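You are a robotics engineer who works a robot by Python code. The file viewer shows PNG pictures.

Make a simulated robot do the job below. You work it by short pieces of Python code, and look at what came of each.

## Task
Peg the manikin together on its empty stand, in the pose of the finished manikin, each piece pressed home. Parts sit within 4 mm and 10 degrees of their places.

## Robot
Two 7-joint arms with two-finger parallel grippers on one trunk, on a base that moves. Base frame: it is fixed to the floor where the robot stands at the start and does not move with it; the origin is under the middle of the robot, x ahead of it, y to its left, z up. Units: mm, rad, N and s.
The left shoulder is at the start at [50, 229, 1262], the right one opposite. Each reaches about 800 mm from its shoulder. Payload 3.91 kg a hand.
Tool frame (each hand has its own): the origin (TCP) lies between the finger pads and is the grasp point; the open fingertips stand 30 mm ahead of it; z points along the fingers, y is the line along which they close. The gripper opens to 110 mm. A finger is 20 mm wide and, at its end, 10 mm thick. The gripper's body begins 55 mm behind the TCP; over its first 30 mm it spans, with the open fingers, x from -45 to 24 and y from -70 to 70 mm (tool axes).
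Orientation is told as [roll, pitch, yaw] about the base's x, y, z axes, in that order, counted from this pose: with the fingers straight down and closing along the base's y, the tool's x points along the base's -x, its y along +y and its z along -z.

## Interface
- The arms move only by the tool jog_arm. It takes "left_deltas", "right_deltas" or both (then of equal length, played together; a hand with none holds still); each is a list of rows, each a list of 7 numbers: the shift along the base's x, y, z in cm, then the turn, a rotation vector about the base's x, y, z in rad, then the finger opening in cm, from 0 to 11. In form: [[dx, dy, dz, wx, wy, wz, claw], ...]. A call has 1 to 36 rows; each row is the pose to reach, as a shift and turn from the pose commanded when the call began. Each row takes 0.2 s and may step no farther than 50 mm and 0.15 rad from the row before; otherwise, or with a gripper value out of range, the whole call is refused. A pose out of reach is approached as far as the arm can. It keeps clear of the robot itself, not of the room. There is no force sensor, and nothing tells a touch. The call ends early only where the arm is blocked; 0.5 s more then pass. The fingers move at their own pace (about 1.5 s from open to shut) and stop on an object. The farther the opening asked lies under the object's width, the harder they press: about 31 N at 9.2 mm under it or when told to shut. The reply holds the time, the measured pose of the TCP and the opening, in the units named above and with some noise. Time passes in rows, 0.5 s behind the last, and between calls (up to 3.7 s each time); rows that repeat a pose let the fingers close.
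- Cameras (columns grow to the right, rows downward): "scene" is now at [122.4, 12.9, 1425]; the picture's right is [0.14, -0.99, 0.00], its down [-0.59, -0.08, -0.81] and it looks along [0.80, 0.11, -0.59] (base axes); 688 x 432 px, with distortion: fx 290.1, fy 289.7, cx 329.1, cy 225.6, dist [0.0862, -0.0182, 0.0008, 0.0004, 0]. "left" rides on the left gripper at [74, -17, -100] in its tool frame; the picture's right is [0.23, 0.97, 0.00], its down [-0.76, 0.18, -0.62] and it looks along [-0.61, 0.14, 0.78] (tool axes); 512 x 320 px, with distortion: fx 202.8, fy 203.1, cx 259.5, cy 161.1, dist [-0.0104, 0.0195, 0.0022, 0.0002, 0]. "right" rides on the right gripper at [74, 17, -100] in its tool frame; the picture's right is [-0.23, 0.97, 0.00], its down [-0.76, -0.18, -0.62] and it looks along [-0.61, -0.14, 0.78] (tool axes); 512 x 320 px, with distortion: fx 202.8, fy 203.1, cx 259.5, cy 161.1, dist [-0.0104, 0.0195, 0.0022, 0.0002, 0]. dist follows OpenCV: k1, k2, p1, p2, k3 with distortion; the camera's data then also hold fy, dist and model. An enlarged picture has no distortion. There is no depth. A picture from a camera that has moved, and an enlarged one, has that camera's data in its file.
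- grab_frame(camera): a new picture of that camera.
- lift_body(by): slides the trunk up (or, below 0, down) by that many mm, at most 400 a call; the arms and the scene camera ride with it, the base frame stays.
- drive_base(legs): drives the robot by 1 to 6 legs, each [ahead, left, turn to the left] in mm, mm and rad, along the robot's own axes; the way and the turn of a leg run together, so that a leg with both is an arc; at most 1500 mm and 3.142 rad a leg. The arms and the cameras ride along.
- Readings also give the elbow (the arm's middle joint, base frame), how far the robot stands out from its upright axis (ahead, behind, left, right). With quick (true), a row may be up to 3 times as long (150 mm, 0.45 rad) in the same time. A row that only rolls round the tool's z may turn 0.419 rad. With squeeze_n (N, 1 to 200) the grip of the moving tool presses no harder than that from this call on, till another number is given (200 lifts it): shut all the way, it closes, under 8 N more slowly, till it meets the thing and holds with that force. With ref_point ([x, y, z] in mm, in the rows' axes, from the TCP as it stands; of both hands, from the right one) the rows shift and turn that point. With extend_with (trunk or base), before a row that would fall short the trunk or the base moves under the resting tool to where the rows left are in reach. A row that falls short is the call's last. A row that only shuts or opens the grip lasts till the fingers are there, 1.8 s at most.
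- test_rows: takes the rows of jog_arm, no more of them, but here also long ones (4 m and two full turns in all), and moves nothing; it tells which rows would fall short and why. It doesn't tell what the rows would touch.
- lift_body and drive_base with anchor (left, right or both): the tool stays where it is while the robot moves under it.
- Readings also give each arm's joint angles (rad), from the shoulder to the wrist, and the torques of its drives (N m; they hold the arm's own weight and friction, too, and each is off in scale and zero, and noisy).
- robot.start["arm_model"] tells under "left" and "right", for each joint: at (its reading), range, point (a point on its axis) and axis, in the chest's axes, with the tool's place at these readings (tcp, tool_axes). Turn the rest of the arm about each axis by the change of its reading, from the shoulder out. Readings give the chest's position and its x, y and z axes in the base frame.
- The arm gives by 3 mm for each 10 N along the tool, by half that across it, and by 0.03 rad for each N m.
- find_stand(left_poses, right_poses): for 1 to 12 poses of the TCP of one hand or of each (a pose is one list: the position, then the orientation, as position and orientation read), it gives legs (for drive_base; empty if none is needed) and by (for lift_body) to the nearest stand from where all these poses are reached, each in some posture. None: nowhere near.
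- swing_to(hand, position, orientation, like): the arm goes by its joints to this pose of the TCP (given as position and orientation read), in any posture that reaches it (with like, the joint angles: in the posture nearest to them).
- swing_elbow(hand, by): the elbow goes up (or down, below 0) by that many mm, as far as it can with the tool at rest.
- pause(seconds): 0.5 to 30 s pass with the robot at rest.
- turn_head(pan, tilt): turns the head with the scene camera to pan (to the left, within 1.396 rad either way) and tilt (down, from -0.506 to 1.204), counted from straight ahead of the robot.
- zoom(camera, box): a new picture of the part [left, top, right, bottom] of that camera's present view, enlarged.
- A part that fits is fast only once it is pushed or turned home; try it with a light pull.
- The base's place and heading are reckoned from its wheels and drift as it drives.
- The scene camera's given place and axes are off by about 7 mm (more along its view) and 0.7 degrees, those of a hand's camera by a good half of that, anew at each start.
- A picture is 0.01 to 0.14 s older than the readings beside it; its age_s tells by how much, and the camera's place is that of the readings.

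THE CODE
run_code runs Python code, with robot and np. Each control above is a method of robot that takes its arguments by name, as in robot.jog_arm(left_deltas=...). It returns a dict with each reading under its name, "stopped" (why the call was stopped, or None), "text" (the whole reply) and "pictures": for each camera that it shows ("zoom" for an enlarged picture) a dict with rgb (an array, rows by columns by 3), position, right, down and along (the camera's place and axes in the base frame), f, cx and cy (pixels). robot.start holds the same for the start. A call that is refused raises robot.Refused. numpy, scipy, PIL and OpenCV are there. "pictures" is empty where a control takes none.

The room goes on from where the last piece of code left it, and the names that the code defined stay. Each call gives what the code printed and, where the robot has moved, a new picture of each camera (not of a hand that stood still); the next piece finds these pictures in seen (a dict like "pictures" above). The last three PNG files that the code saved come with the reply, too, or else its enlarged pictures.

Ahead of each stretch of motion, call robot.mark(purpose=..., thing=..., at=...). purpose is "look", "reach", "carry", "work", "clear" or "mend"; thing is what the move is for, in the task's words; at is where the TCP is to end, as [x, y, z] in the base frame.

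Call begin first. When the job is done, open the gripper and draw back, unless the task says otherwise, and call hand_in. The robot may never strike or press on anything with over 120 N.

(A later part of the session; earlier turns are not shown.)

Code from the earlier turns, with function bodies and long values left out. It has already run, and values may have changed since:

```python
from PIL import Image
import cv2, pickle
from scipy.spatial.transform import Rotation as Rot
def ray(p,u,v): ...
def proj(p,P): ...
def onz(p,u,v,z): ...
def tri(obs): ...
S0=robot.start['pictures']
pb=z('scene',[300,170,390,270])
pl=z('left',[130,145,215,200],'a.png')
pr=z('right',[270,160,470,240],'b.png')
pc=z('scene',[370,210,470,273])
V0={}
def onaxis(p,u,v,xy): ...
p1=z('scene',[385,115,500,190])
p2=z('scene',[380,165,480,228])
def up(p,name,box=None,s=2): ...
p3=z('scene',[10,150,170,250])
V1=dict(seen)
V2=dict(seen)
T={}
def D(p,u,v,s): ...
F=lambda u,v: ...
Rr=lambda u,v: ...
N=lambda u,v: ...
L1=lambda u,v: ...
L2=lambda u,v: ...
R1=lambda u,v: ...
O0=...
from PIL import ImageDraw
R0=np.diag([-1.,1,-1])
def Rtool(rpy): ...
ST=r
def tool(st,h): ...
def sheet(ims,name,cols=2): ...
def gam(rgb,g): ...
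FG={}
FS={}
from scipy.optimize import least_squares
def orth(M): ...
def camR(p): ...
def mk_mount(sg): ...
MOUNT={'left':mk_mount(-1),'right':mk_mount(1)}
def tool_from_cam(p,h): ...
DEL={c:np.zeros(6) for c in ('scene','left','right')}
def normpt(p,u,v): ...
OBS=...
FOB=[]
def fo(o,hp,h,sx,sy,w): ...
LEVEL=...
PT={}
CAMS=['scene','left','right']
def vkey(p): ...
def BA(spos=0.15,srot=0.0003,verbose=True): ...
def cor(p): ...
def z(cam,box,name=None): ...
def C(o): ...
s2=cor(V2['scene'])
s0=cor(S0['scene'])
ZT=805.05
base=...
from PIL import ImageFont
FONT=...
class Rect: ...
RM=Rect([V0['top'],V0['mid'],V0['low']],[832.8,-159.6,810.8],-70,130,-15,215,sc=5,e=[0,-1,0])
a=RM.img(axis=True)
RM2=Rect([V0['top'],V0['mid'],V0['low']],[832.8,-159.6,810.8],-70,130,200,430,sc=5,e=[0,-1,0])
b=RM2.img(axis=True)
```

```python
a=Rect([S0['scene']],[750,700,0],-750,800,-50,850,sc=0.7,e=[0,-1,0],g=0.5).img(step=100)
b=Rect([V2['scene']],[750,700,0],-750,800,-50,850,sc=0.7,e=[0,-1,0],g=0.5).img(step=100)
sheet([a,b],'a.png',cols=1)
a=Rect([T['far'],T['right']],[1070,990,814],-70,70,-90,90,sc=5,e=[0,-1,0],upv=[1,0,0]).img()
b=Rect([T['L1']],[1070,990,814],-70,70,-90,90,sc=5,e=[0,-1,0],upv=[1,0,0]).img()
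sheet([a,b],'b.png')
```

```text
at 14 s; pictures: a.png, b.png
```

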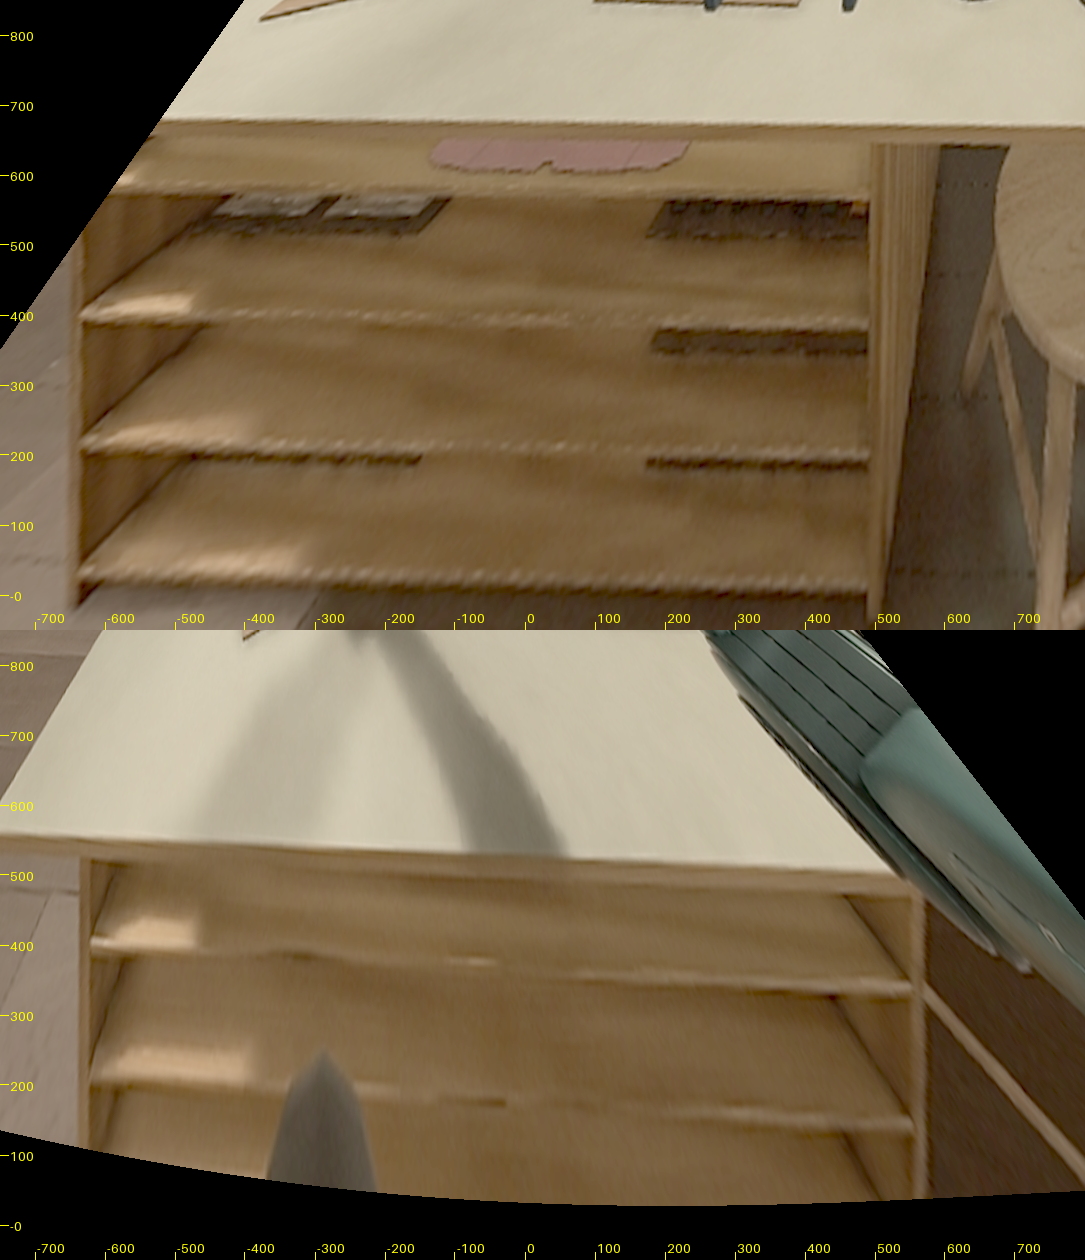

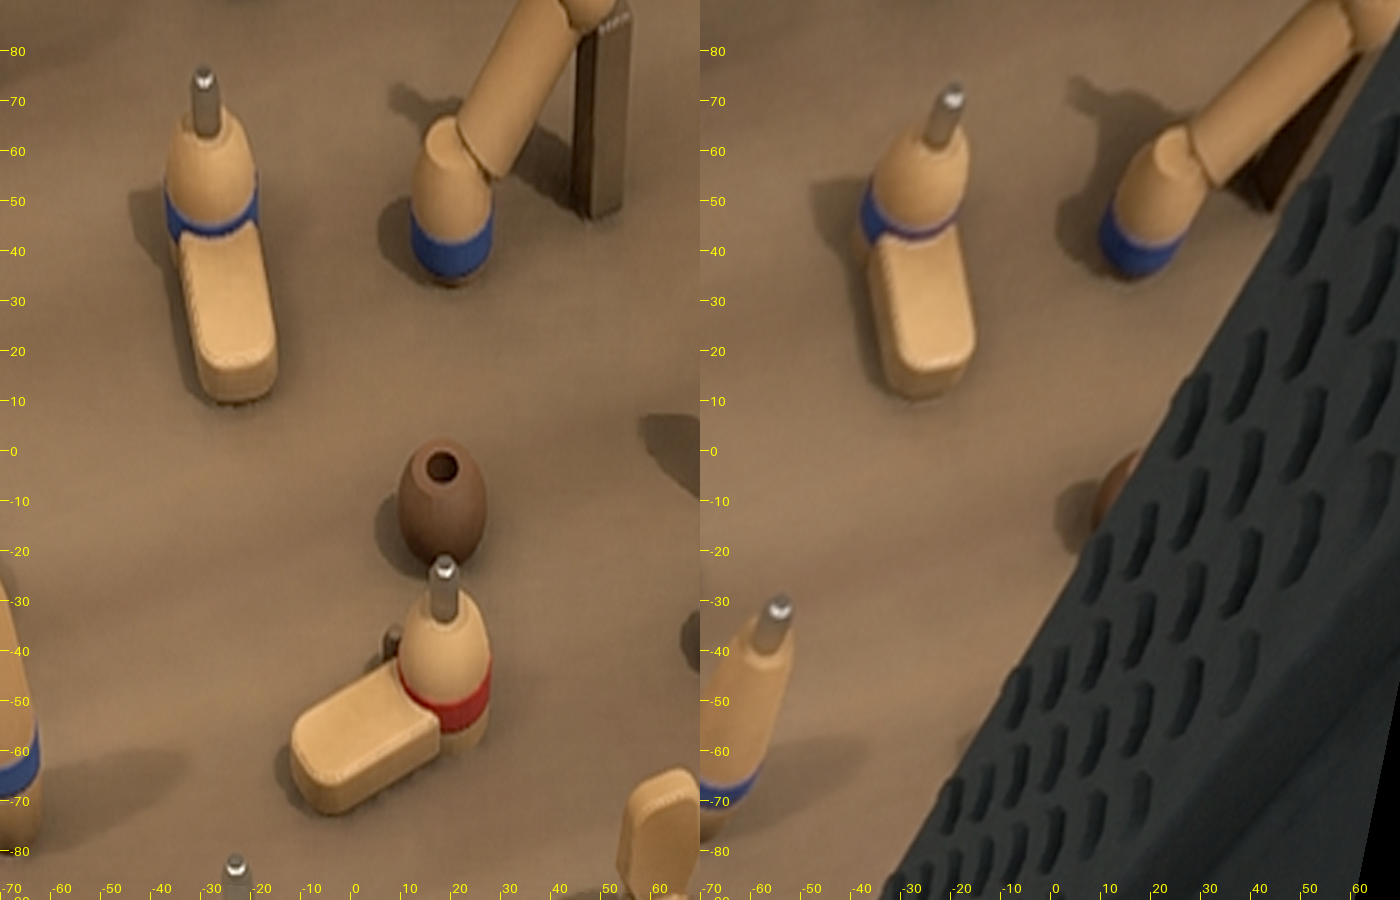

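```python
AM=robot.start['arm_model']
def fk(h,q,pts=False):
    m=AM[h];R=np.eye(3);t=np.zeros(3);P=[];A=[]
    for i in range(7):
        a=np.array(m['axis'][i]);a=a/np.linalg.norm(a);p=np.array(m['point'][i])
        P.append(R@p+t);A.append(R@a)
        Ri=Rot.from_rotvec(a*(q[i]-m['at'][i])).as_matrix();t=t+R@(p-Ri@p);R=R@Ri
    tc=R@m['tcp']+t;Rt=R@orth(np.array(m['tool_axes']).T)
    return (tc,Rt,np.array(P),np.array(A)) if pts else (tc,Rt)
def ik(h,t,R,q0,it=60,mid=0.0):
    lo,hi=np.array(AM[h]['range']).T;q=np.array(q0,float)
    for k in range(it):
        tc,Rt,P,A=fk(h,q,True)
        e=np.r_[(t-tc)/300,Rot.from_matrix(R@Rt.T).as_rotvec()]
        if np.linalg.norm(e)<1e-4 and (mid==0 or k>25): break
        J=np.r_[np.cross(A,tc-P).T/300,A.T];Jp=J.T@np.linalg.inv(J@J.T+1e-3*np.eye(6))
        dq=Jp@e
        if mid and k<25: dq+=(np.eye(7)-np.linalg.pinv(J)@J)@(-mid*((q-(lo+hi)/2)/((hi-lo)/2))**3)
        q=np.clip(q+dq*min(1,0.3/np.abs(dq).max()),lo+.02,hi-.02)
    tc,Rt=fk(h,q);return q,np.linalg.norm(t-tc),np.linalg.norm(Rot.from_matrix(R@Rt.T).as_rotvec())
def Rz(a): return Rot.from_euler('z',a).as_matrix()
def Rgrip(az,th):
    # fingers point along azimuth az (deg), leaned th (deg) from straight down; camera on the near, lower side
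    return Rz(np.radians(az))@Rot.from_euler('y',-np.radians(th)).as_matrix()@R0
def tochest(b,t,R):  # b=(x,y,heading,chest z)
    Rb=Rz(b[2]);return Rb.T@(np.array(t)-[b[0],b[1],b[3]]),Rb.T@R
Q={h:np.array(ST[h+'_joint angles']) for h in ('left','right')}
def chk(h,b,t,R,q0=None,n=12):
    q=Q[h].copy() if q0 is None else np.array(q0);t0,Ra=fk(h,q);t1,Rb=tochest(b,t,R);w=Rot.from_matrix(Rb@Ra.T).as_rotvec()
    for s in np.linspace(0,1,n+1)[1:]:
        q,ep,er=ik(h,t0+(t1-t0)*s,Rot.from_rotvec(w*s).as_matrix()@Ra,q,mid=0.05,it=40)
    P=fk(h,q,True)[2];lo,hi=np.array(AM[h]['range']).T
    el=Rz(b[2])@P[3]+[b[0],b[1],b[3]];wr=Rz(b[2])@P[5]+[b[0],b[1],b[3]]
    print(h,'err %.1f %.3f'%(ep,er),'q',q,'margin %.2f'%np.minimum(q-lo,hi-q).min(),'sh-wr %.0f'%np.linalg.norm(P[5]-P[1]),'elbow',el.round(),'wrist',wr.round())
    return q
def u2(a): return np.array([np.cos(np.radians(a)),np.sin(np.radians(a)),0])
def footgrip(ank,yaw,z0,th=30,s0=23.0,clr=1.5):
    R=Rgrip(yaw+180,th); corner=np.array([ank[0],ank[1],z0+clr])+s0*u2(yaw)
    return corner-R@[10,0,30],R
gL=footgrip([1024.9,971.1],122,ZT);gR=footgrip([1119.7,1017.7],190,ZT)
sL=footgrip([872.2,80.3],164.3,810.8);sR=footgrip([861.2,41.7],164.3,810.8)
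for b in [(390,1080,0,1140),(390,1120,0,1180),(400,1050,0,1140)]:
    print(b);qL=chk('left',b,*gL);qR=chk('right',b,*gR)
for b in [(320,150,0,1140),(320,250,-0.2,1140)]:
    print(b);chk('left',b,*sL,qL);chk('right',b,*sR,qR)
```

```text
(390, 1080, 0, 1140)
left err 0.3 0.440 q [ 1.33 -0.05 -1.61  0.72 -1.57  0.86 -2.98] margin 0.02 sh-wr 585 elbow [ 739. 1272. 1065.] wrist [ 959. 1077. 1002.]
right err 0.0 0.000 q [ 1.2   0.04 -1.16  0.63  0.82 -1.01  0.43] margin 0.44 sh-wr 592 elbow [ 732.  858. 1035.] wrist [ 997.  996. 1002.]
(390, 1120, 0, 1180)
left err 2.1 0.682 q [ 1.23 -0.33 -1.52  0.26 -1.55  0.83 -2.98] margin 0.02 sh-wr 610 elbow [ 711. 1229. 1086.] wrist [ 957. 1078. 1002.]
right err 0.0 0.000 q [ 1.13  0.09 -1.11  0.6   0.81 -0.93  0.35] margin 0.49 sh-wr 594 elbow [ 724.  882. 1055.] wrist [ 997.  996. 1002.]
(400, 1050, 0, 1140)
left err 0.2 0.362 q [ 1.35  0.08 -1.67  0.92 -1.57  0.83 -2.98] margin 0.02 sh-wr 565 elbow [ 753. 1285. 1071.] wrist [ 959. 1076. 1002.]
right err 0.0 0.000 q [ 1.2  -0.01 -1.19  0.65  0.8  -1.02  0.51] margin 0.40 sh-wr 591 elbow [ 742.  841. 1035.] wrist [ 997.  996. 1002.]
(320, 150, 0, 1140)
left err 0.0 0.000 q [ 1.48  0.09 -1.88  1.45 -2.16  1.05 -1.81] margin 0.49 sh-wr 484 elbow [ 679.  388. 1106.] wrist [ 752.  114. 1008.]
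right err 0.0 0.000 q [ 0.99  0.45 -1.28  1.74  0.54 -1.6   1.43] margin 0.40 sh-wr 423 elbow [ 614. -196.  988.] wrist [ 741.   75. 1008.]
(320, 250, -0.2, 1140)
left err 0.0 0.000 q [ 1.48  0.04 -1.89  1.33 -2.14  1.12 -1.69] margin 0.44 sh-wr 505 elbow [ 716.  396. 1106.] wrist [ 752.  114. 1008.]
right err 0.0 0.000 q [ 1.01  0.45 -1.25  1.65  0.59 -1.45  1.18] margin 0.55 sh-wr 442 elbow [ 541. -148.  991.] wrist [ 741.   75. 1008.]
at 14 s; pictures: none, as the robot has not moved
```

```python
qf=np.array([1.3,0.3,-1.3,1.0,1.3,-1.0,0.3])
b=(395,1075,-0.02,1140)
qL=chk('left',b,*gL,qf);qR=chk('right',b,*gR)
b2=(320,220,-0.1,1140)
chk('left',b2,*sL,qL)
for zz in (900,950):
    chk('left',b2,[872,95,zz+20],Rgrip(-90,28),qL);chk('right',b2,[855,30,zz+20],Rgrip(52,25),qR)
def rpy(R): return Rot.from_matrix(R@R0.T).as_euler('xyz')
LASTPIC={}
LOG=[]
def upd(r):
    global ST
    if 'left_position' in r: ST=r
    for k,p in r['pictures'].items():
        if k!='zoom': p['cam']=k;LASTPIC[k]=p
    if r['stopped']: print('STOPPED:',r['stopped'])
    return r
def grab(c):
    r=robot.grab_frame(camera=c);p=r['pictures'][c];p['cam']=c;LASTPIC[c]=p;return p
def cur(h): return tool_from_cam(grab(h),h)
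GRIP={'left':110.,'right':110.}
def densify(start,wps,blend):
    # waypoints (t,R,grip) -> dense list of [shift,rotvec,grip], corners rounded
    t0,Ra,g0=start;K=[np.r_[0,0,0,0,0,0,g0]]
    for w in wps: K.append(np.r_[np.array(w[0])-t0,Rot.from_matrix(w[1]@Ra.T).as_rotvec(),w[2] if len(w)>2 and w[2] is not None else K[-1][6]])
    K=np.array(K);L=lambda d:max(np.linalg.norm(d[:3]),np.linalg.norm(d[3:6])*330,abs(d[6])*2.5,1e-6)
    out=[K[0]]
    for i in range(1,len(K)-1):
        a=K[i]+(K[i-1]-K[i])*min(.5,blend/L(K[i-1]-K[i]));c=K[i]+(K[i+1]-K[i])*min(.5,blend/L(K[i+1]-K[i]))
        for s in np.linspace(0,1,9): out.append((1-s)**2*a+2*s*(1-s)*K[i]+s*s*c)
    out.append(K[-1]);out=np.array(out);s=np.r_[0,np.cumsum([L(d) for d in np.diff(out,axis=0)])]
    return out,s
def mkrows(paths,v=36,blend=25,nmin=2,starts=None):
    dn={h:densify((*(starts[h] if starts and h in starts else cur(h)),GRIP[h]),w,blend) for h,w in paths.items()}
    n=int(max(nmin,np.ceil(max(s[-1] for _,s in dn.values())/v*1.3)))
    x=np.arange(1,n+1)/n;f=x-0.3*np.sin(2*np.pi*x)/(2*np.pi)
    rows={}
    for h,(K,s) in dn.items():
        M=np.stack([np.interp(f*s[-1],s,K[:,j]) for j in range(7)],1);M[:,:3]/=10;M[:,6]/=10;rows[h]=M
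    return rows
def play(rows,**kw):
    r=upd(robot.jog_arm(**{h+'_deltas':np.round(M,5).tolist() for h,M in rows.items()},**kw))
    for h,M in rows.items(): GRIP[h]=M[-1][6]*10
    return r
def test(rows): return robot.test_rows(**{h+'_deltas':np.round(M,5).tolist() for h,M in rows.items()})['text']
def rep(h,tg=None):
    t,R=cur(h);tr,Rr_=tool(ST,h)
    s='%s t %s rpy %s w %.1f q %s | read-cam %s'%(h,t,np.degrees(rpy(R)),ST[h+'_width'],np.array(ST[h+'_joint angles']),tr-t)
    if tg is not None: s+=' | err %s %s deg'%(t-tg[0],np.degrees(Rot.from_matrix(R@tg[1].T).as_rotvec()))
    print(s)
def move(paths,v=36,blend=25,nmin=2,check=True,**kw):
    rows=mkrows(paths,v,blend,nmin)
    if check:
        tx=test(rows)
        if 'short' in tx and 'no row' not in tx.lower() and 'none' not in tx.lower(): print('NOT MOVED:',tx);return None
    r=play(rows,**kw)
    for h,w in paths.items(): rep(h,w[-1])
    return r
def drive_to(x,y,th):
    x0,y0,t0=ST['robot x, y, heading'];d=Rz(-t0)@[x-x0,y-y0,0];a=th-t0
    if abs(a)>1e-6:
        d=Rz(-a/2)@d*(a/2)/np.sin(a/2)
    c0=ST['clock'];r=upd(robot.drive_base(legs=[[float(d[0]),float(d[1]),float(a)]]));print('base',r['robot x, y, heading'],'dt',r['clock']-c0);return r
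t,R=cur('right')
print(test(mkrows({'right':[(t+[0,0,20],R)]})))
print(test(mkrows({'right':[(t+[400,0,20],R)]})))
```

```text
left err 0.0 0.000 q [ 1.13 -0.01 -1.15  0.83  1.11 -1.05 -0.27] margin 0.39 sh-wr 574 elbow [ 733. 1274. 1016.] wrist [ 959. 1077. 1002.]
right err 0.0 0.000 q [ 1.2   0.   -1.17  0.62  0.82 -1.01  0.44] margin 0.40 sh-wr 593 elbow [ 733.  857. 1036.] wrist [ 997.  996. 1002.]
left err 0.0 0.000 q [ 1.08  0.02 -1.34  1.33  0.58 -1.39  1.09] margin 0.42 sh-wr 505 elbow [665. 401. 997.] wrist [ 752.  114. 1008.]
left err 0.0 0.000 q [ 1.26  0.08 -1.18  1.06  1.39 -1.31 -0.61] margin 0.49 sh-wr 547 elbow [ 690.  421. 1052.] wrist [ 872.  184. 1088.]
right err 0.0 0.000 q [ 1.18  0.66 -1.14  1.56  1.34 -1.31 -0.2 ] margin 0.70 sh-wr 462 elbow [ 568. -212. 1049.] wrist [ 806.  -33. 1092.]
left err 0.0 0.000 q [ 1.36  0.09 -1.18  1.07  1.46 -1.37 -0.57] margin 0.49 sh-wr 545 elbow [ 697.  422. 1081.] wrist [ 872.  184. 1138.]
right err 0.0 0.000 q [ 1.29  0.67 -1.16  1.57  1.42 -1.37 -0.17] margin 0.63 sh-wr 459 elbow [ 575. -215. 1078.] wrist [ 806.  -33. 1142.]
every row is in reach
right hand would fall short: row 6, 7, 8, 9, 10, 11, 12, 13, 14, 15 (row 6: the arm is stretched; short by 31.0 mm and 0.0 rad; no clear posture reaches the last pose from here; it does with the base 450.0 mm ahead and 0.0 to the left; with extend_with the robot looks for a place from which the rows are in reach)
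at 14 s; pictures: scene
```

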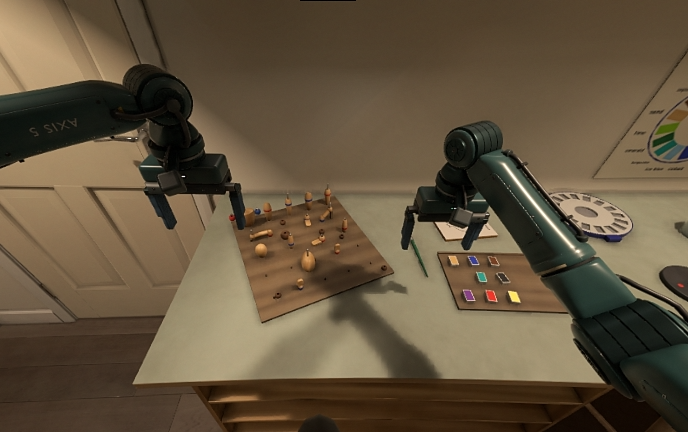

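```python
SIZE={'scene':(688,432),'left':(512,320),'right':(512,320)}
def zat(cam,P,mag=6):
    c=proj(cor(LASTPIC[cam]),P);W,H=SIZE[cam];w,h=W/mag,H/mag
    x=np.clip(c[0]-w/2,0,W-w);y=np.clip(c[1]-h/2,0,H-h)
    return z(cam,[x,y,x+w,y+h])
def tiles(cam,box,mag=6):
    W,H=SIZE[cam];w,h=W/mag,H/mag;l,t,r_,b=np.clip(box,0,[W,H,W,H]);out=[]
    nx=max(1,int(np.ceil((r_-l-w)/(w*.85)))+1);ny=max(1,int(np.ceil((b-t-h)/(h*.85)))+1)
    for x in (np.linspace(l,r_-w,nx) if nx>1 else [np.clip((l+r_-w)/2,0,W-w)]):
        for y in (np.linspace(t,b-h,ny) if ny>1 else [np.clip((t+b-h)/2,0,H-h)]): out.append(z(cam,[x,y,x+w,y+h]))
    return out
TS2=tiles('scene',[225,178,400,325]);TL2=tiles('left',[10,5,275,200])
def move(paths,v=36,blend=25,nmin=2,check=True,**kw):
    rows=mkrows(paths,v,blend,nmin)
    if check:
        tx=test(rows)
        if 'fall short' in tx: raise RuntimeError('NOT MOVED: '+tx)
    r=play(rows,**kw)
    for h,w in paths.items(): rep(h,w[-1])
    return r
robot.mark(purpose='reach',thing='feet of the manikin',at=[1000,1000,960])
r=drive_to(392,1075,-0.02)
print(r['text'])
```

```text
base [393.6, 1077.5, -0.029] dt 1.9000000000000004
clock: 15.4
left_position: [912.1, 1274.8, 1090.7]
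left_orientation: [-0.001, 0.001, -0.025]
left_width: 109.7
left_joint angles: [1.611, 0.707, -1.567, 1.522, -1.543, 1.602, -2.325]
left_joint torques: [14.67, 0.54, 7.41, -2.19, 0.24, 0.02, -0.18]
left_elbow: [694.4, 1483.6, 1271.8]
right_position: [922.8, 842.5, 1019.7]
right_orientation: [0.0, 0.0, -0.026]
right_width: 110.0
right_joint angles: [0.904, 0.393, -0.567, 1.393, 0.757, -2.011, 0.483]
right_joint torques: [12.46, 4.54, 4.88, 4.15, 0.37, 0.07, 0.06]
right_elbow: [666.5, 730.5, 1094.1]
trunk travel left (down, up): [-482.0, 21.0]
robot x, y, heading: [393.6, 1077.5, -0.029]
stands out: [588.0, 295.0, 478.0, 409.0]
chest position: [388.6, 1077.9, 1260.6]
chest axes: [[0.9996, -0.0266, -0.0004], [0.0266, 0.9996, -0.0004], [0.0004, 0.0004, 1.0]]
head pan, tilt: [-0.002, 0.719]
at 15 s; pictures: scene, right, left, 073_zoom.png, 074_zoom.png, 075_zoom.png
```

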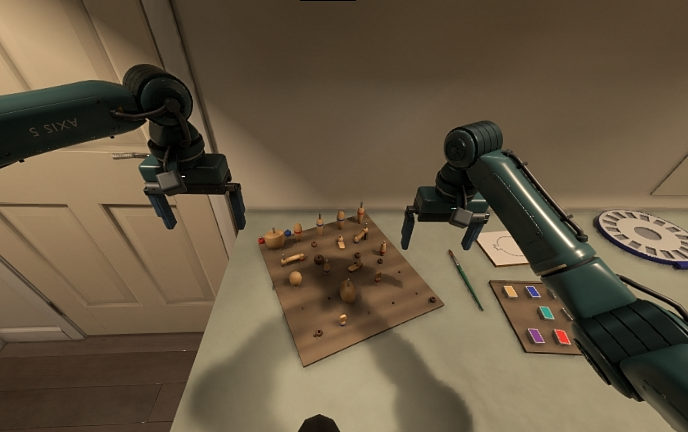

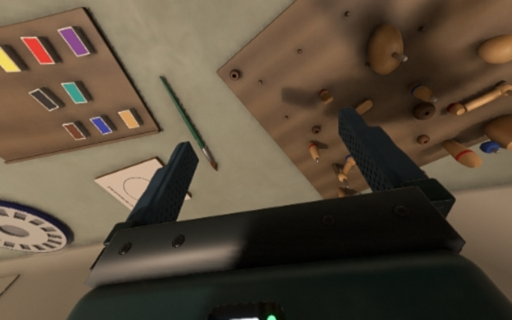

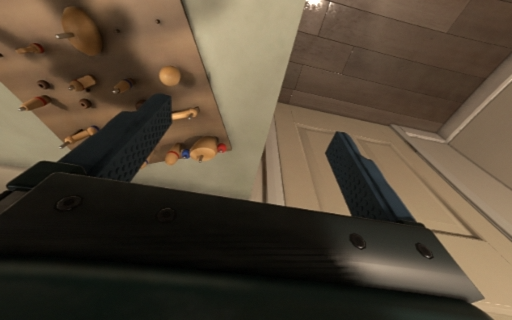

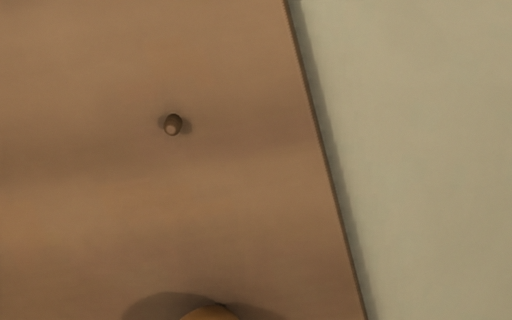

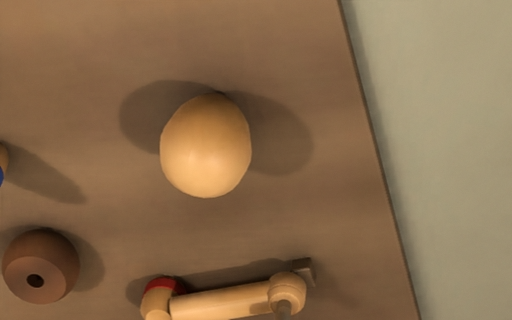

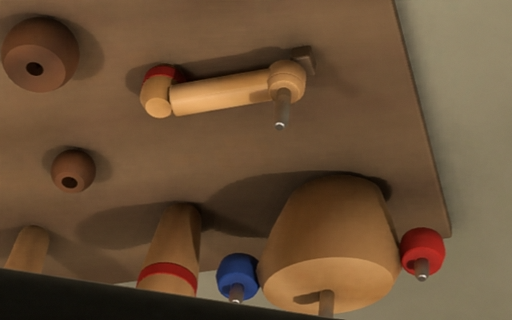

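```python
from scipy import ndimage as ndi
Image.new('RGB',(8,8)).save('dummy.png')
def nopic(): Image.new('RGB',(8,8)).save('dummy.png')
def topv(p,P,half=8,sc=10): return Rect(p,P,-half,half,-half,half,sc=sc,e=[0,-1,0],upv=[1,0,0],g=0.6)
def subpix(S):
    j,i=np.unravel_index(np.argmax(S),S.shape);du=dv=0
    if 0<i<S.shape[1]-1: du=0.5*(S[j,i-1]-S[j,i+1])/(S[j,i-1]-2*S[j,i]+S[j,i+1]-1e-12)
    if 0<j<S.shape[0]-1: dv=0.5*(S[j-1,i]-S[j+1,i])/(S[j-1,i]-2*S[j,i]+S[j+1,i]-1e-12)
    return i+du,j+dv,S[j,i]
def finddisc(p,P,r=2.9,half=10,kind='hole',sc=10,srch=None):
    R_=topv(p,P,half,sc);im=R_.rgb.astype(np.float32)+3
    if kind=='hole': I=-np.log(im[...,0])
    elif kind=='red': I=(im[...,0]-im[...,1])/(im.sum(2))*4
    elif kind=='blue': I=(im[...,2]-im[...,0])/(im.sum(2))*4
    elif kind=='tip': I=im[...,2]/im[...,0]*3+im[...,2]/255
    n=int((r+1.2)*sc);y,x=np.mgrid[-n:n+1,-n:n+1]/sc;rr=np.hypot(x,y)
    k=-(rr-r)*np.exp(-(rr-r)**2/(2*.35**2));k=np.where(k>0,k/k[k>0].sum(),-k/k[k<0].sum())
    S=cv2.filter2D(I,-1,k.astype(np.float32),borderType=cv2.BORDER_REPLICATE)
    yy,xx=np.mgrid[:S.shape[0],:S.shape[1]];S[np.hypot(xx-half*sc,yy-half*sc)>(srch or half-r)*sc]=-9
    u,v,s=subpix(S);X=R_.X(*R_.ab(u,v));im=R_.img(step=100);d=ImageDraw.Draw(im);d.ellipse([u-r*sc,v-r*sc,u+r*sc,v+r*sc],outline='lime')
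    return X,s,im
def label(im,t):
    ImageDraw.Draw(im).text((2,2),t,fill='white',font=FONT);return im
PT['kneeB']=np.array([1058.6,971.6,821.4]);PT['ballM']=np.array([1038.8,912,817.4])
for c in CAMS: grab(c)
ims=[];H3={}
for c in CAMS:
    for n in ['ballL','ballR','ballM','kneeA','kneeB','waist']:
        uv=proj(cor(LASTPIC[c]),PT[n]);W,H=SIZE[c]
        if not(5<uv[0]<W-5 and 5<uv[1]<H-5): continue
        p=zat(c,PT[n]);X,s,im=finddisc(p,PT[n]);H3[c,n]=(p,X);print(c,n,X-PT[n],round(float(s),2));ims.append(label(im,c+' '+n))
sheet(ims,'a.png',cols=6)
```

```text
scene ballL [ 0.67 -0.26  0.  ] 1.2
scene ballR [-0.29 -0.48  0.  ] 1.94
scene ballM [-0.99 -0.36  0.  ] 1.6
scene kneeA [ 1.11 -0.43  0.  ] 0.91
scene kneeB [ 0.2  -0.53  0.  ] 1.52
scene waist [ 0.84 -0.36  0.  ] 1.35
left ballM [ 0.77 -0.1   0.  ] 2.01
left kneeA [ 0.56 -6.2   0.  ] 0.19
left kneeB [2.08 0.72 0.  ] 1.91
left waist [-3.53  2.55  0.  ] 0.09
right ballR [ 2.44 -1.21  0.  ] 1.53
right ballM [ 2.59 -0.99  0.  ] 1.13
right kneeA [ 4.85 -0.68  0.  ] 0.82
right kneeB [ 4.78 -3.59  0.  ] 0.18
right waist [ 4.06 -0.88  0.  ] 1.26
at 15 s; pictures: dummy.png, a.png
```

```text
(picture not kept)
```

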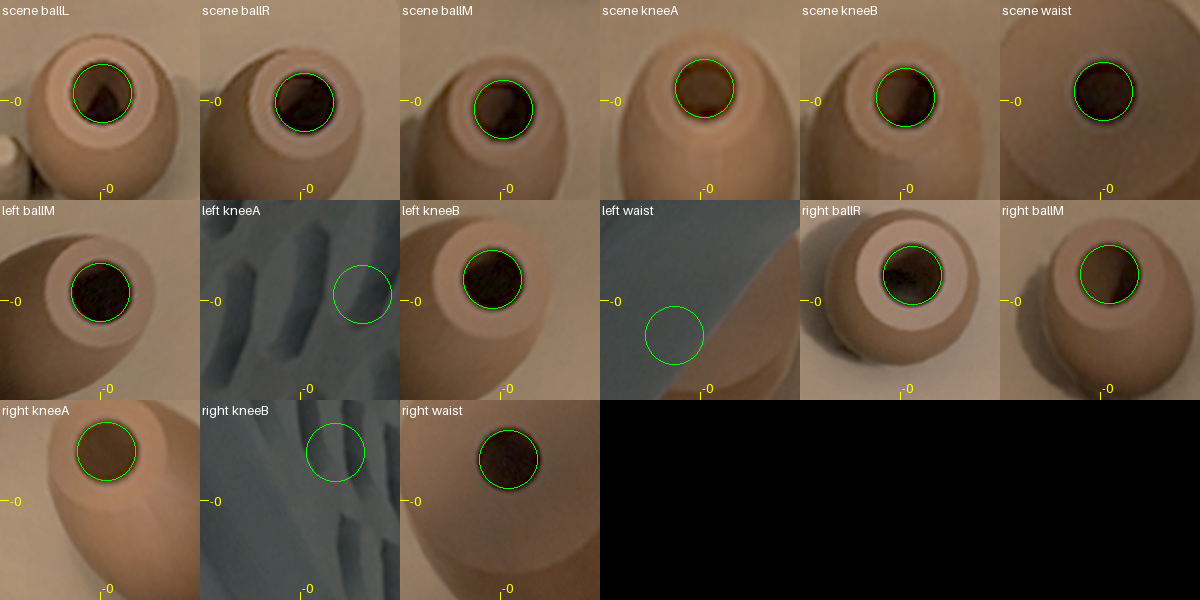

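```python
for S in (S0,V2,LASTPIC):
    a,b=S['left'],S['right'];Ra=camR(a)
    print(Ra.T@(b['position']-a['position']),Rot.from_matrix(Ra.T@camR(b)).as_rotvec()*1000, a['position'][2],b['position'][2],S['scene']['position'][2],a['along'][2],b['along'][2],a['right'][2],b['right'][2])
for i in range(3): print(grab('left')['position'],grab('scene')['position'])
```

```text
[-390.91  -99.55   13.29] [   2.58 -284.64  359.53] 1191.3 1119.5 1425.0 -0.7818 -0.7832 -0.0017 -0.0005
[-390.34  -99.4    12.73] [   0.07 -286.18  356.23] 1191.1 1118.7 1417.1 -0.7818 -0.7819 0.0012 -0.0004
[-392.08  -99.14   13.69] [  -0.77 -286.83  358.88] 1191.4 1119.3 1417.0 -0.7828 -0.7819 -0.0008 -0.0017
[ 837.9 1261.  1191.4] [ 507.6 1074.8 1417. ]
[ 837.9 1261.  1191.4] [ 507.6 1074.8 1417. ]
[ 837.9 1261.  1191.4] [ 507.6 1074.8 1417. ]
at 15 s; pictures: none, as the robot has not moved
```

```python
STOP=2
for o in OBS: o[1].setdefault('stop',0 if o[0].startswith('s0_') else 1)
for p in TS2+TL2+list(T.values()): p['stop']=1
for p in list(V0.values()): p['stop']=0
for (c,n),(p,X) in H3.items(): p['stop']=2
def z(cam,box,name=None):
    r=robot.zoom(camera=cam,box=[float(b) for b in box]);p=r['pictures']['zoom'];p['cam']=cam;p['stop']=STOP
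    if name: Image.fromarray(p['rgb']).save(name)
    return p
def addobs(n,p,X,sig=0.5):
    u,v=proj(cor(p),X);OBS.append((n,p,u,v,sig))
for k in [('left','kneeA'),('left','waist'),('right','kneeB')]: H3.pop(k)
for (c,n),(p,X) in H3.items(): addobs(n,p,X)
def best(tl,P):
    sc_=[]
    for p in tl:
        uv=proj(cor(p),P);h,w=p['rgb'].shape[:2];sc_.append(min(uv[0],w-uv[0],uv[1],h-uv[1]))
    return tl[int(np.argmax(sc_))]
OBS=[o for o in OBS if not(o[0] in('ballL','ballR','kneeA','waist') and o[1]['stop']==1 and o[1]['cam']!='right')]
for tl,ns in ((TS2,['ballL','ballR','ballM','kneeA','kneeB','waist']),(TL2,['ballL','ballR','kneeA','waist'])):
    for n in ns:
        p=best(tl,PT[n]);X,s,im=finddisc(p,PT[n],r=3.0);print(n,X-PT[n],s);addobs(n,p,X)
LEVEL+=[['kneeA','kneeB']]
def grp(n): return 'stand' if n.startswith(('s0_','m_')) else 'tray'
REF={'stand':0,'tray':1};PIV={'stand':np.array([866.,61,0]),'tray':np.array([1020.,1020,0])}
DRIFT={}
def BA(spos=0.45,srot=0.0012,verbose=True):
    names=sorted({o[0] for o in OBS}); ni={n:i for i,n in enumerate(names)}
    keys=sorted({vkey(o[1]) for o in OBS}); ki={k:i for i,k in enumerate(keys)}
    sg=sorted({(o[1]['stop'],grp(o[0])) for o in OBS});si={k:i for i,k in enumerate(sg)}
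    sfree=np.array([0. if REF[g]==s else 1. for s,g in sg])
    for n in names:
        if n not in PT: PT[n]=tri([C(o[1:4]) for o in OBS if o[0]==n])[0]
    nP=len(names);nV=len(keys);nS=len(sg)
    oP=np.array([ni[o[0]] for o in OBS]);oV=np.array([ki[vkey(o[1])] for o in OBS]);oC=np.array([CAMS.index(o[1]['cam']) for o in OBS])
    oS=np.array([si[o[1]['stop'],grp(o[0])] for o in OBS]);oPiv=np.array([PIV[grp(o[0])] for o in OBS])
    oR=np.array([camR(o[1]) for o in OBS]);oT=np.array([o[1]['position'] for o in OBS],float)
    oN=np.array([normpt(*o[1:4]) for o in OBS]);oW=np.array([o[1]['f']/o[4] for o in OBS])
    fC=np.array([CAMS.index(o[0]['cam']) for o in FOB]);fN=np.array([normpt(o[0],o[6],o[7]) for o in FOB]);fW=np.array([o[0]['f']/(1.5 if o[1] is None else 3.) for o in FOB])
    fA=[];fb=[]
    for o in FOB:
        if o[1] is None: tm,Rm=MOUNT[o[2]];fA.append(Rm.T);fb.append(-Rm.T@tm)
        else:
            t,R=tool_from_cam(o[1],o[2]);Rc=camR(o[0]);fA.append(Rc.T@R);fb.append(Rc.T@(t-o[0]['position']))
    fA=np.array(fA);fb=np.array(fb);fS=np.array([o[3:6] for o in FOB],float)
    i1=21+3*nP;i2=i1+6*nV
    def res(x,parts=False):
        d=x[:18].reshape(3,6);g=x[18:21];P=x[21:i1].reshape(-1,3);e=x[i1:i2].reshape(-1,6);s0_=x[i2:].reshape(-1,3);s=s0_*sfree[:,None]
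        Rd=Rot.from_rotvec(d[:,3:]).as_matrix()
        W=P[oP]-oPiv;cs,sn=np.cos(s[oS,2]),np.sin(s[oS,2])
        W=np.stack([cs*W[:,0]-sn*W[:,1]+s[oS,0],sn*W[:,0]+cs*W[:,1]+s[oS,1],W[:,2]],1)+oPiv
        c=np.einsum('nji,nj->ni',oR,W-oT)
        c=c-e[oV,:3]-np.cross(e[oV,3:],c)
        c=np.einsum('nji,nj->ni',Rd[oC],c-d[oC,:3])
        r1=(c[:,:2]/c[:,2:]-oN)*oW[:,None]
        q=np.stack([fS[:,0]*g[0],fS[:,1]*(fS[:,2]+g[1]),np.full(len(fS),g[2])],1)
        c=np.einsum('nij,nj->ni',fA,q)+fb
        c=np.einsum('nji,nj->ni',Rd[fC],c-d[fC,:3])
        r2=(c[:,:2]/c[:,2:]-fN)*fW[:,None]
        r3=[(P[ni[n],2]-P[ni[L[0]],2])/0.2 for L in LEVEL for n in L[1:] if n in ni and L[0] in ni]
        r4=(d/np.array([[4,4,8,.008,.008,.008],[3,3,6,.005,.005,.005],[3,3,6,.005,.005,.005]])).ravel()
        r5=(g-[10,0,30])/[1,0.7,0.5]
        r6=(e/np.array([spos]*3+[srot]*3)).ravel()
        if parts: return r1,r2,r3,e
        return np.concatenate([r1.ravel(),r2.ravel(),r3,r4,r5,r6,(s0_/[40,40,.04]).ravel()])
    x0=np.concatenate([np.concatenate([DEL[c] for c in CAMS]),[10,0,30],np.array([PT[n] for n in names]).ravel(),np.zeros(6*nV),np.array([DRIFT.get(k,np.zeros(3)) for k in sg]).ravel()])
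    s=least_squares(res,x0,loss='soft_l1',f_scale=3,x_scale='jac',max_nfev=60)
    x=s.x; sd=np.sqrt(np.diag(np.linalg.pinv(s.jac.T@s.jac,rcond=1e-18,hermitian=True)))
    for i,c in enumerate(CAMS):
        DEL[c]=x[6*i:6*i+6].copy()
        if verbose: print(c,DEL[c][:3],np.degrees(DEL[c][3:]),'sd',sd[6*i:6*i+3],np.degrees(sd[6*i+3:6*i+6]))
    for n in names: PT[n]=x[21+3*ni[n]:24+3*ni[n]].copy()
    for k in sg: DRIFT[k]=x[i2+3*si[k]:i2+3*si[k]+3]*sfree[si[k]]
    r1,r2,r3,e=res(x,True)
    global EPS
    EPS={k:e[ki[k]] for k in keys}
    if verbose:
        print('finger',x[18:21],'rms',np.sqrt((r1**2).mean()),np.sqrt((r2**2).mean()),'view noise rms',e[:,:3].std(),e[:,3:].std(),'drift',{k:(v*[1,1,57.3]).round(2).tolist() for k,v in DRIFT.items() if k[0]>=STOP-1})
        for o,rr in zip(OBS,r1):
            if np.linalg.norm(rr)>3: print('  big',o[0],o[1]['cam'],o[1]['stop'],rr)
def W_(n_or_P,g=None,stop=None):
    if isinstance(n_or_P,str): g=grp(n_or_P);P=PT[n_or_P]
    else: P=np.array(n_or_P,float)
    s=DRIFT.get((STOP if stop is None else stop,g),np.zeros(3));return Rz(s[2])@(P-PIV[g])+PIV[g]+[s[0],s[1],0]
BA()
for n,P in PT.items(): print(n,P)
```

```text
ballL [0.44 0.06 0.  ] 1.2214712
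ballR [-0.04 -0.18  0.  ] 1.8067267
ballM [-0.93  0.12  0.  ] 1.3535143
kneeA [0.42 0.03 0.  ] 0.9063226
kneeB [-0.1  -0.04  0.  ] 1.1265864
waist [0.37 0.02 0.  ] 1.0500998
ballL [ 0.42 -0.27  0.  ] 1.5417013
ballR [0.37 0.19 0.  ] 2.0098681
kneeA [0.28 0.29 0.  ] 0.87383175
waist [0.36 0.23 0.  ] 1.0674336
scene [1.58 0.59 6.65] [-0.3   0.47 -0.36] sd [1.48 1.66 0.96] [0.16 0.13 0.07]
left [ 3.24  2.51 10.07] [ 0.15 -0.1   0.1 ] sd [0.3  0.52 0.98] [0.16 0.1  0.06]
right [-1.7  -3.53 -3.91] [-0.14 -0.31  0.15] sd [0.46 0.63 1.06] [0.2  0.15 0.08]
finger [ 9.69  0.64 29.94] rms 0.37308155234303664 0.39579035443629645 view noise rms 0.15992870736557357 0.0004823866691529956 drift {(1, 'tray'): [-0.0, -0.0, -0.0], (2, 'tray'): [1.0, -0.66, -0.14]}
ballL [ 836.2  1078.87  816.04]
ballR [917.22 804.54 816.05]
bfoot [1122.1  1017.18  833.18]
bfore [1003.16 1059.04  860.1 ]
bshin [1153.36 1075.75  890.53]
cFL [1119.91 1255.73  804.46]
cR [907.92 778.92 804.46]
chestB [1116.93 1166.92  861.46]
chestR [1088.43 1236.28  861.46]
kneeA [1106.37 1092.93  819.31]
pelvis [ 937.38 1008.86  866.24]
pin1 [ 900.22 1117.08  811.69]
pin2 [ 926.13 1054.28  811.68]
pin3 [884.58 963.23 811.7 ]
pin4 [910.77 900.71 811.69]
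pin5 [936.77 837.99 811.67]
rarm [1035.76 1172.87  845.93]
rfoot [1026.75  970.47  833.18]
s0_blue [846.34  23.69 811.43]
s0_pegB [863.96  41.87 819.16]
s0_red [869.18 104.37 811.42]
waist [1045.83 1079.48  823.5 ]
kneeB [1061.73  970.97  819.24]
ballM [1040.    911.3   816.32]
at 15 s; pictures: none, as the robot has not moved
```

```python
ZT=804.5
gL=footgrip(W_('rfoot'),122,ZT)
hov=gL[0]+[0,0,200]-25*u2(-58)
b=(391,1077.5,-0.027,1261)
q=chk('left',b,hov,gL[1],qf)
robot.mark(purpose='reach',thing='red foot',at=gL[0].tolist())
r=upd(robot.swing_to(hand='left',position=hov.tolist(),orientation=rpy(gL[1]).tolist(),like=q.tolist()))
rep('left',(hov,gL[1]))
r=upd(robot.lift_body(by=-120))
print(r['text'])
```

```text
left err 0.0 0.000 q [ 1.25  0.12 -1.18  1.06  1.19 -1.18 -0.14] margin 0.52 sh-wr 546 elbow [ 744. 1315. 1171.] wrist [ 948. 1096. 1202.]
left t [1000.28 1017.48 1035.83] rpy [ -0.19 -30.04 -57.97] w 109.7 q [ 1.23  0.1  -1.14  1.03  1.16 -1.2  -0.17] | read-cam [-0.98 -1.78  2.47] | err [ 1.45  1.61 -1.15] [-0.13  0.12 -0.07] deg
clock: 21.9
left_position: [997.9, 1015.9, 918.1]
left_orientation: [-0.003, -0.526, -1.015]
left_width: 109.7
left_joint angles: [1.236, 0.101, -1.143, 1.037, 1.169, -1.197, -0.171]
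left_joint torques: [16.37, -0.84, 5.67, 1.56, 0.15, 0.48, -0.17]
left_elbow: [740.4, 1311.3, 1050.5]
right_position: [922.7, 842.2, 900.1]
right_orientation: [0.0, 0.0, -0.026]
right_width: 110.0
right_joint angles: [0.902, 0.391, -0.565, 1.393, 0.756, -2.011, 0.482]
right_joint torques: [12.57, 3.64, 4.35, 4.12, 0.31, 0.18, 0.03]
right_elbow: [667.4, 733.4, 974.2]
trunk travel left (down, up): [-362.0, 141.0]
robot x, y, heading: [393.8, 1077.8, -0.029]
stands out: [680.0, 295.0, 315.0, 409.0]
chest position: [387.3, 1078.3, 1142.1]
chest axes: [[0.9996, -0.0267, 0.0002], [0.0267, 0.9996, 0.0], [-0.0002, 0.0, 1.0]]
head pan, tilt: [-0.002, 0.719]
at 22 s; pictures: scene, right, left
```

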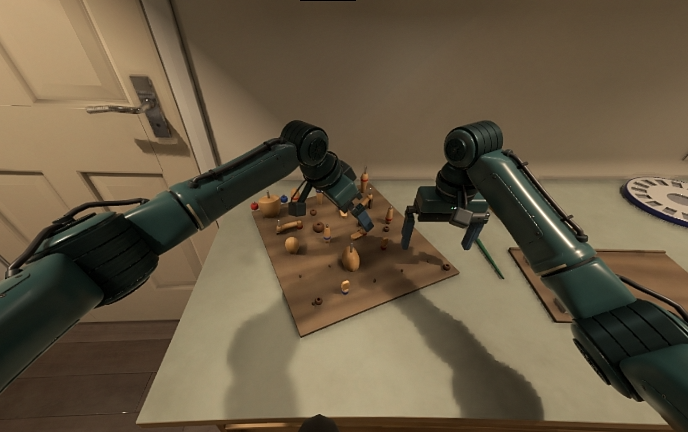

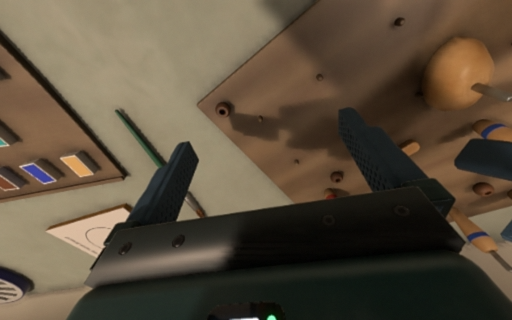

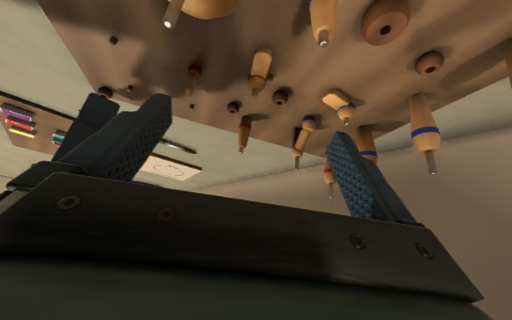

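```python
for c in CAMS: grab(c)
rep('left');rep('right')
def vis(c,P,m=6):
    p=cor(LASTPIC[c]);uv=proj(p,P);W,H=SIZE[c];return (np.array(P)-p['position'])@p['along']>0 and m<uv[0]<W-m and m<uv[1]<H-m
HOLES=['ballL','ballR','ballM','kneeA','kneeB','waist']
def holes(cams,names=None,thr=0.7,add=True):
    ims=[]
    for c in cams:
        for n in names or HOLES:
            P=W_(n)
            if not vis(c,P): continue
            p=zat(c,P);X,s,im=finddisc(p,P,r=3.0);ok=s>thr;print(c,n,(X-P)[:2],round(float(s),2),'' if ok else 'skip')
            if ok:
                ims.append(label(im,c+' '+n))
                if add: addobs(n,p,X)
    return ims
ims=holes(CAMS)
sheet(ims,'a.png',cols=7)
TIP={};ims=[]
for c in CAMS:
    for n in ['rfoot','bfoot','bfore','pelvis','bshin']:
        P=W_(n)
        if not vis(c,P): continue
        p=zat(c,P);R_=Rect(p,P,-7,7,-9,5,sc=14,g=0.65);TIP[c,n]=(p,R_);ims.append(label(R_.img(step=100,marks=[P]),c+' '+n))
sheet(ims,'b.png',cols=7)
```

```text
left t [ 999.98 1016.72  916.76] rpy [ -0.11 -30.1  -58.13] w 109.7 q [ 1.24  0.1  -1.14  1.04  1.17 -1.2  -0.17] | read-cam [-2.08 -0.82  1.34]
right t [923.44 842.36 901.01] rpy [-0.04 -0.15 -1.59] w 110.0 q [ 0.9   0.39 -0.56  1.39  0.76 -2.01  0.48] | read-cam [-0.74 -0.16 -0.91]
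scene ballL [0.11 0.14] 1.6 
scene ballR [-0.2  -0.03] 1.94 
scene ballM [-0.06  0.06] 1.52 
scene kneeA [0.44 0.09] 0.9 
scene kneeB [2.91 6.25] 0.18 skip
scene waist [0.33 0.1 ] 1.08 
left ballR [-0.07 -0.21] 1.49 
left ballM [-0.34 -0.01] 2.02 
left kneeA [-0.07 -0.31] 0.85 
left kneeB [-0.11 -0.34] 1.74 
left waist [-0.06 -0.26] 1.03 
right ballR [ 1.11 -1.19] 1.69 
right ballM [ 2.67 -0.2 ] 1.08 
right kneeA [3.52 1.59] 0.83 
right kneeB [ 4.04 -1.93] 0.17 skip
right waist [ 2.2  -1.32] 0.02 skip
at 22 s; pictures: a.png, b.png
```

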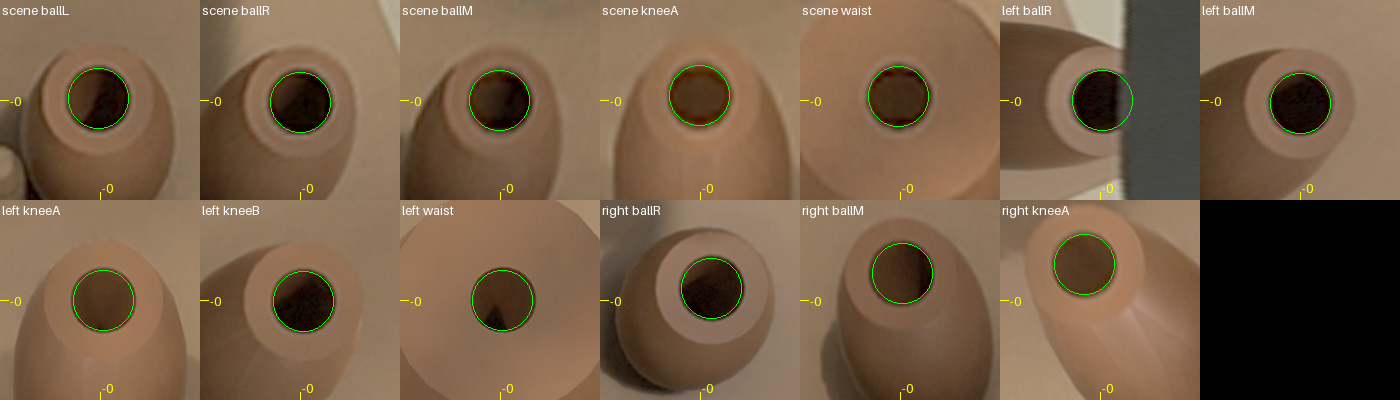

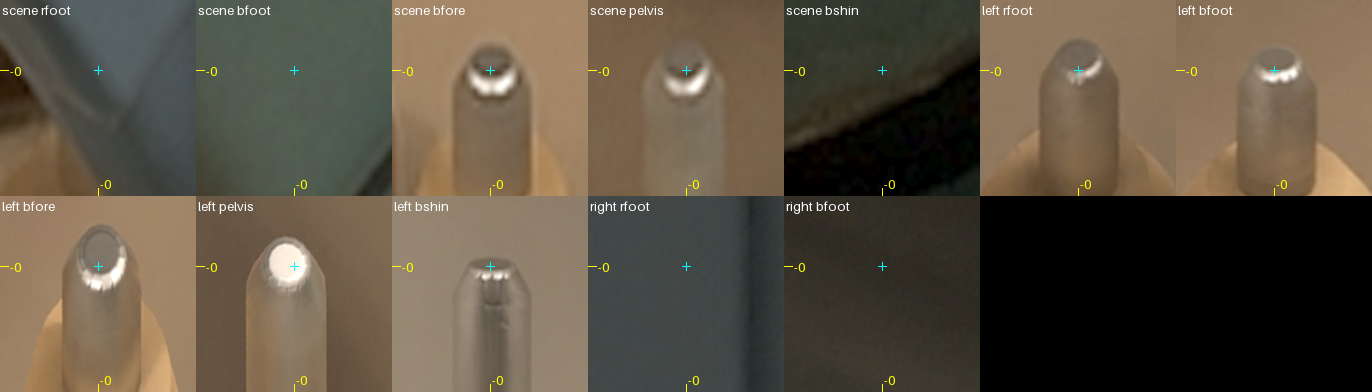

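```python
OBS=[(o[0],o[1],o[2],o[3],2.5) if o[4]==1.0 and o[0] in('bfoot','rfoot','bfore','pelvis','bshin','rarm','chestB','chestR') else o for o in OBS]
OBS=[o for o in OBS if not(o[0]=='ballR' and o[1]['cam']=='left' and vkey(o[1])==vkey(LASTPIC['left']))]
for k,uv in {('left','rfoot'):(100,54),('left','bfoot'):(99,59),('left','bfore'):(101,53),('left','pelvis'):(91,66),('left','bshin'):(98,67),('scene','bfore'):(99,60),('scene','pelvis'):(98,56)}.items():
    p,R_=TIP[k];addobs(k[1],p,R_.X(*R_.ab(*uv)),0.8)
BA()
for n in ['rfoot','bfoot','kneeA','kneeB','ballM','ballR','ballL','waist','cR','pin1','bshin','bfore','pelvis']: print(n,PT[n])
P=W_('rfoot');pL=zat('left',P-[0,0,15]+8*u2(122),mag=4.5)
a=Rect(pL,[P[0],P[1],ZT],-18,18,-25,34,sc=13,g=0.65).img(step=5,axis=True)
b=Rect(pL,[P[0],P[1],ZT+8],-18,18,-40,19,sc=13,e=u2(-148),upv=u2(-58),g=0.65).img(step=5,axis=True)
P2=W_('bfoot');pL2=zat('left',P2-[0,0,15]+8*u2(190),mag=5)
c=Rect(pL2,[P2[0],P2[1],ZT+8],-18,18,-40,19,sc=13,e=u2(-80),upv=u2(10),g=0.65).img(step=5,axis=True)
sheet([a,b,c],'a.png',cols=3)
```

```text
scene [1.03 0.93 6.94] [-0.26  0.52 -0.37] sd [1.27 1.23 0.84] [0.11 0.11 0.06]
left [ 3.39  2.33 10.19] [ 0.09 -0.15  0.09] sd [0.25 0.38 0.66] [0.09 0.08 0.06]
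right [-1.72 -3.36 -3.61] [-0.06 -0.3   0.16] sd [0.31 0.5  0.72] [0.14 0.1  0.06]
finger [ 9.68  0.57 29.96] rms 0.34696550326004294 0.44561474248619404 view noise rms 0.2474885169407745 0.0005469968629621849 drift {(1, 'tray'): [-0.0, 0.0, -0.0], (2, 'tray'): [1.02, -0.83, -0.16]}
rfoot [1027.13  970.1   834.32]
bfoot [1122.28 1017.18  834.32]
kneeA [1106.3  1092.66  819.76]
kneeB [1061.77  970.78  819.7 ]
ballM [1039.97  911.21  816.76]
ballR [917.24 804.47 816.41]
ballL [ 836.3  1078.77  816.4 ]
waist [1045.86 1079.29  823.91]
cR [907.88 778.98 804.95]
pin1 [ 900.31 1116.89  812.09]
bshin [1153.97 1075.85  890.88]
bfore [1003.86 1058.62  860.64]
pelvis [ 938.12 1008.74  866.49]
at 22 s; pictures: a.png
```

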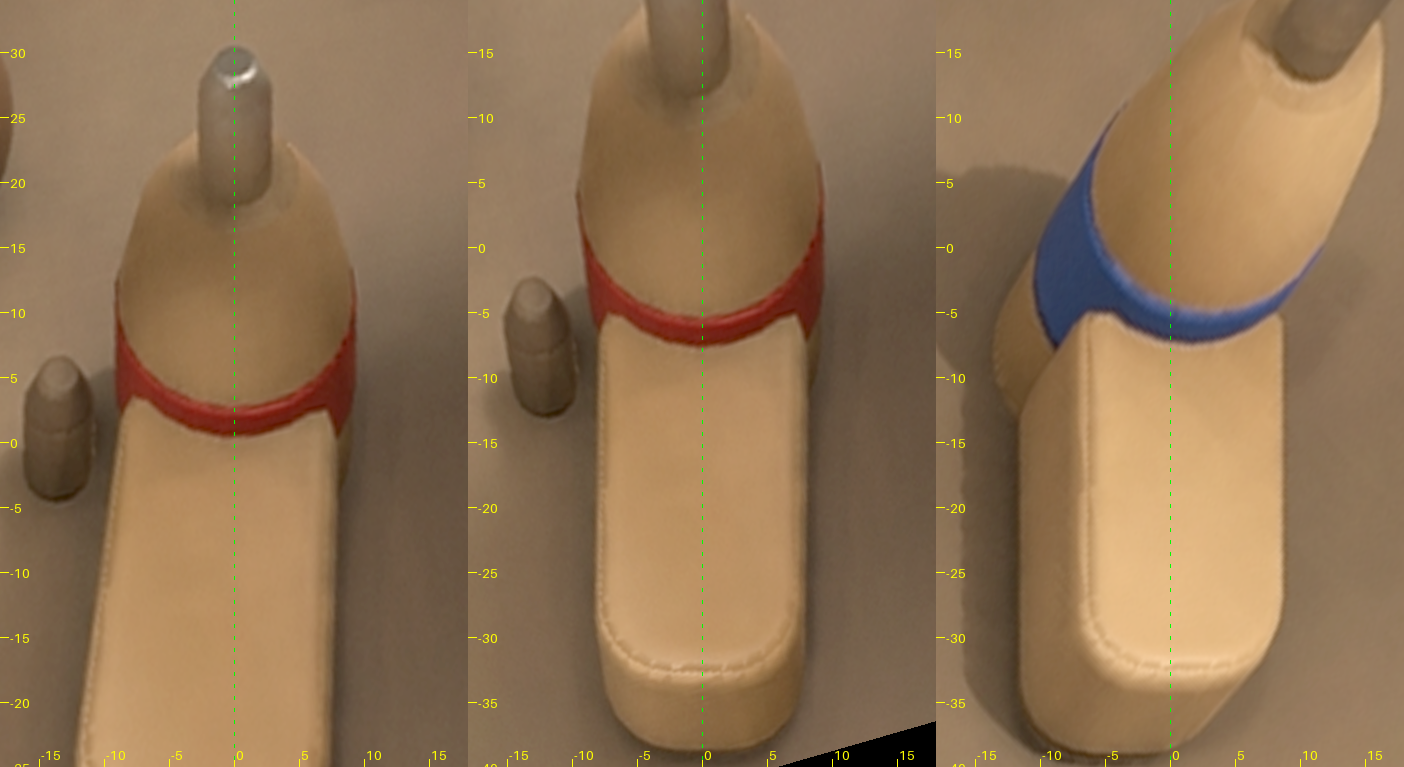

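```python
def cur(h):
    t,R=tool_from_cam(grab(h),h);t2,R2=tool(ST,h)
    return (t+t2)/2,orth(R+R2)
def move(paths,v=36,blend=25,nmin=2,check=True,g=None,**kw):
    rows=mkrows(paths,v,blend,nmin)
    for h,x in (g or {}).items(): rows[h][:,6]=x/10
    if check:
        tx=test(rows)
        if 'fall short' in tx: raise RuntimeError('NOT MOVED: '+tx)
    r=play(rows,**kw)
    for h,w in paths.items(): rep(h,w[-1])
    return r
def rep(h,tg=None):
    t,R=cur(h);tc,_=tool_from_cam(LASTPIC[h],h)
    s='%s t %s rpy %s w %.1f q %s | read-cam %s'%(h,t,np.degrees(rpy(R)),ST[h+'_width'],np.array(ST[h+'_joint angles']),2*(t-tc))
    if tg is not None: s+=' | err %s %s deg'%(t-tg[0],np.degrees(Rot.from_matrix(R@tg[1].T).as_rotvec()))
    print(s)
Z=np.array([0,0,1.])
gL=footgrip(W_('rfoot'),122,ZT,s0=22.5)
r=move({'left':[(gL[0]+45*Z,gL[1]),(gL[0]+5*Z,gL[1])]},g={'left':30},nmin=8)
P=W_('rfoot');pL=zat('left',P-[0,0,15]+8*u2(122),mag=3);up(pL,'a.png',s=2)
ims=holes(['left'])
```

```text
left t [1013.18  993.9   841.17] rpy [ -0.08 -29.87 -57.94] w 30.7 q [ 1.16 -0.06 -1.16  0.72  1.14 -1.04 -0.33] | read-cam [-0.77 -0.6  -0.14] | err [ 0.45  0.2  -0.81] [0.08 0.13 0.03] deg
left ballR [-1.05 -6.85] 0.34 skip
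left ballM [3.24 3.01] 0.31 skip
left kneeB [ 0.35 -3.85] 0.2 skip
left waist [1.68 0.25] 1.0
at 24 s; pictures: scene, left, a.png
```

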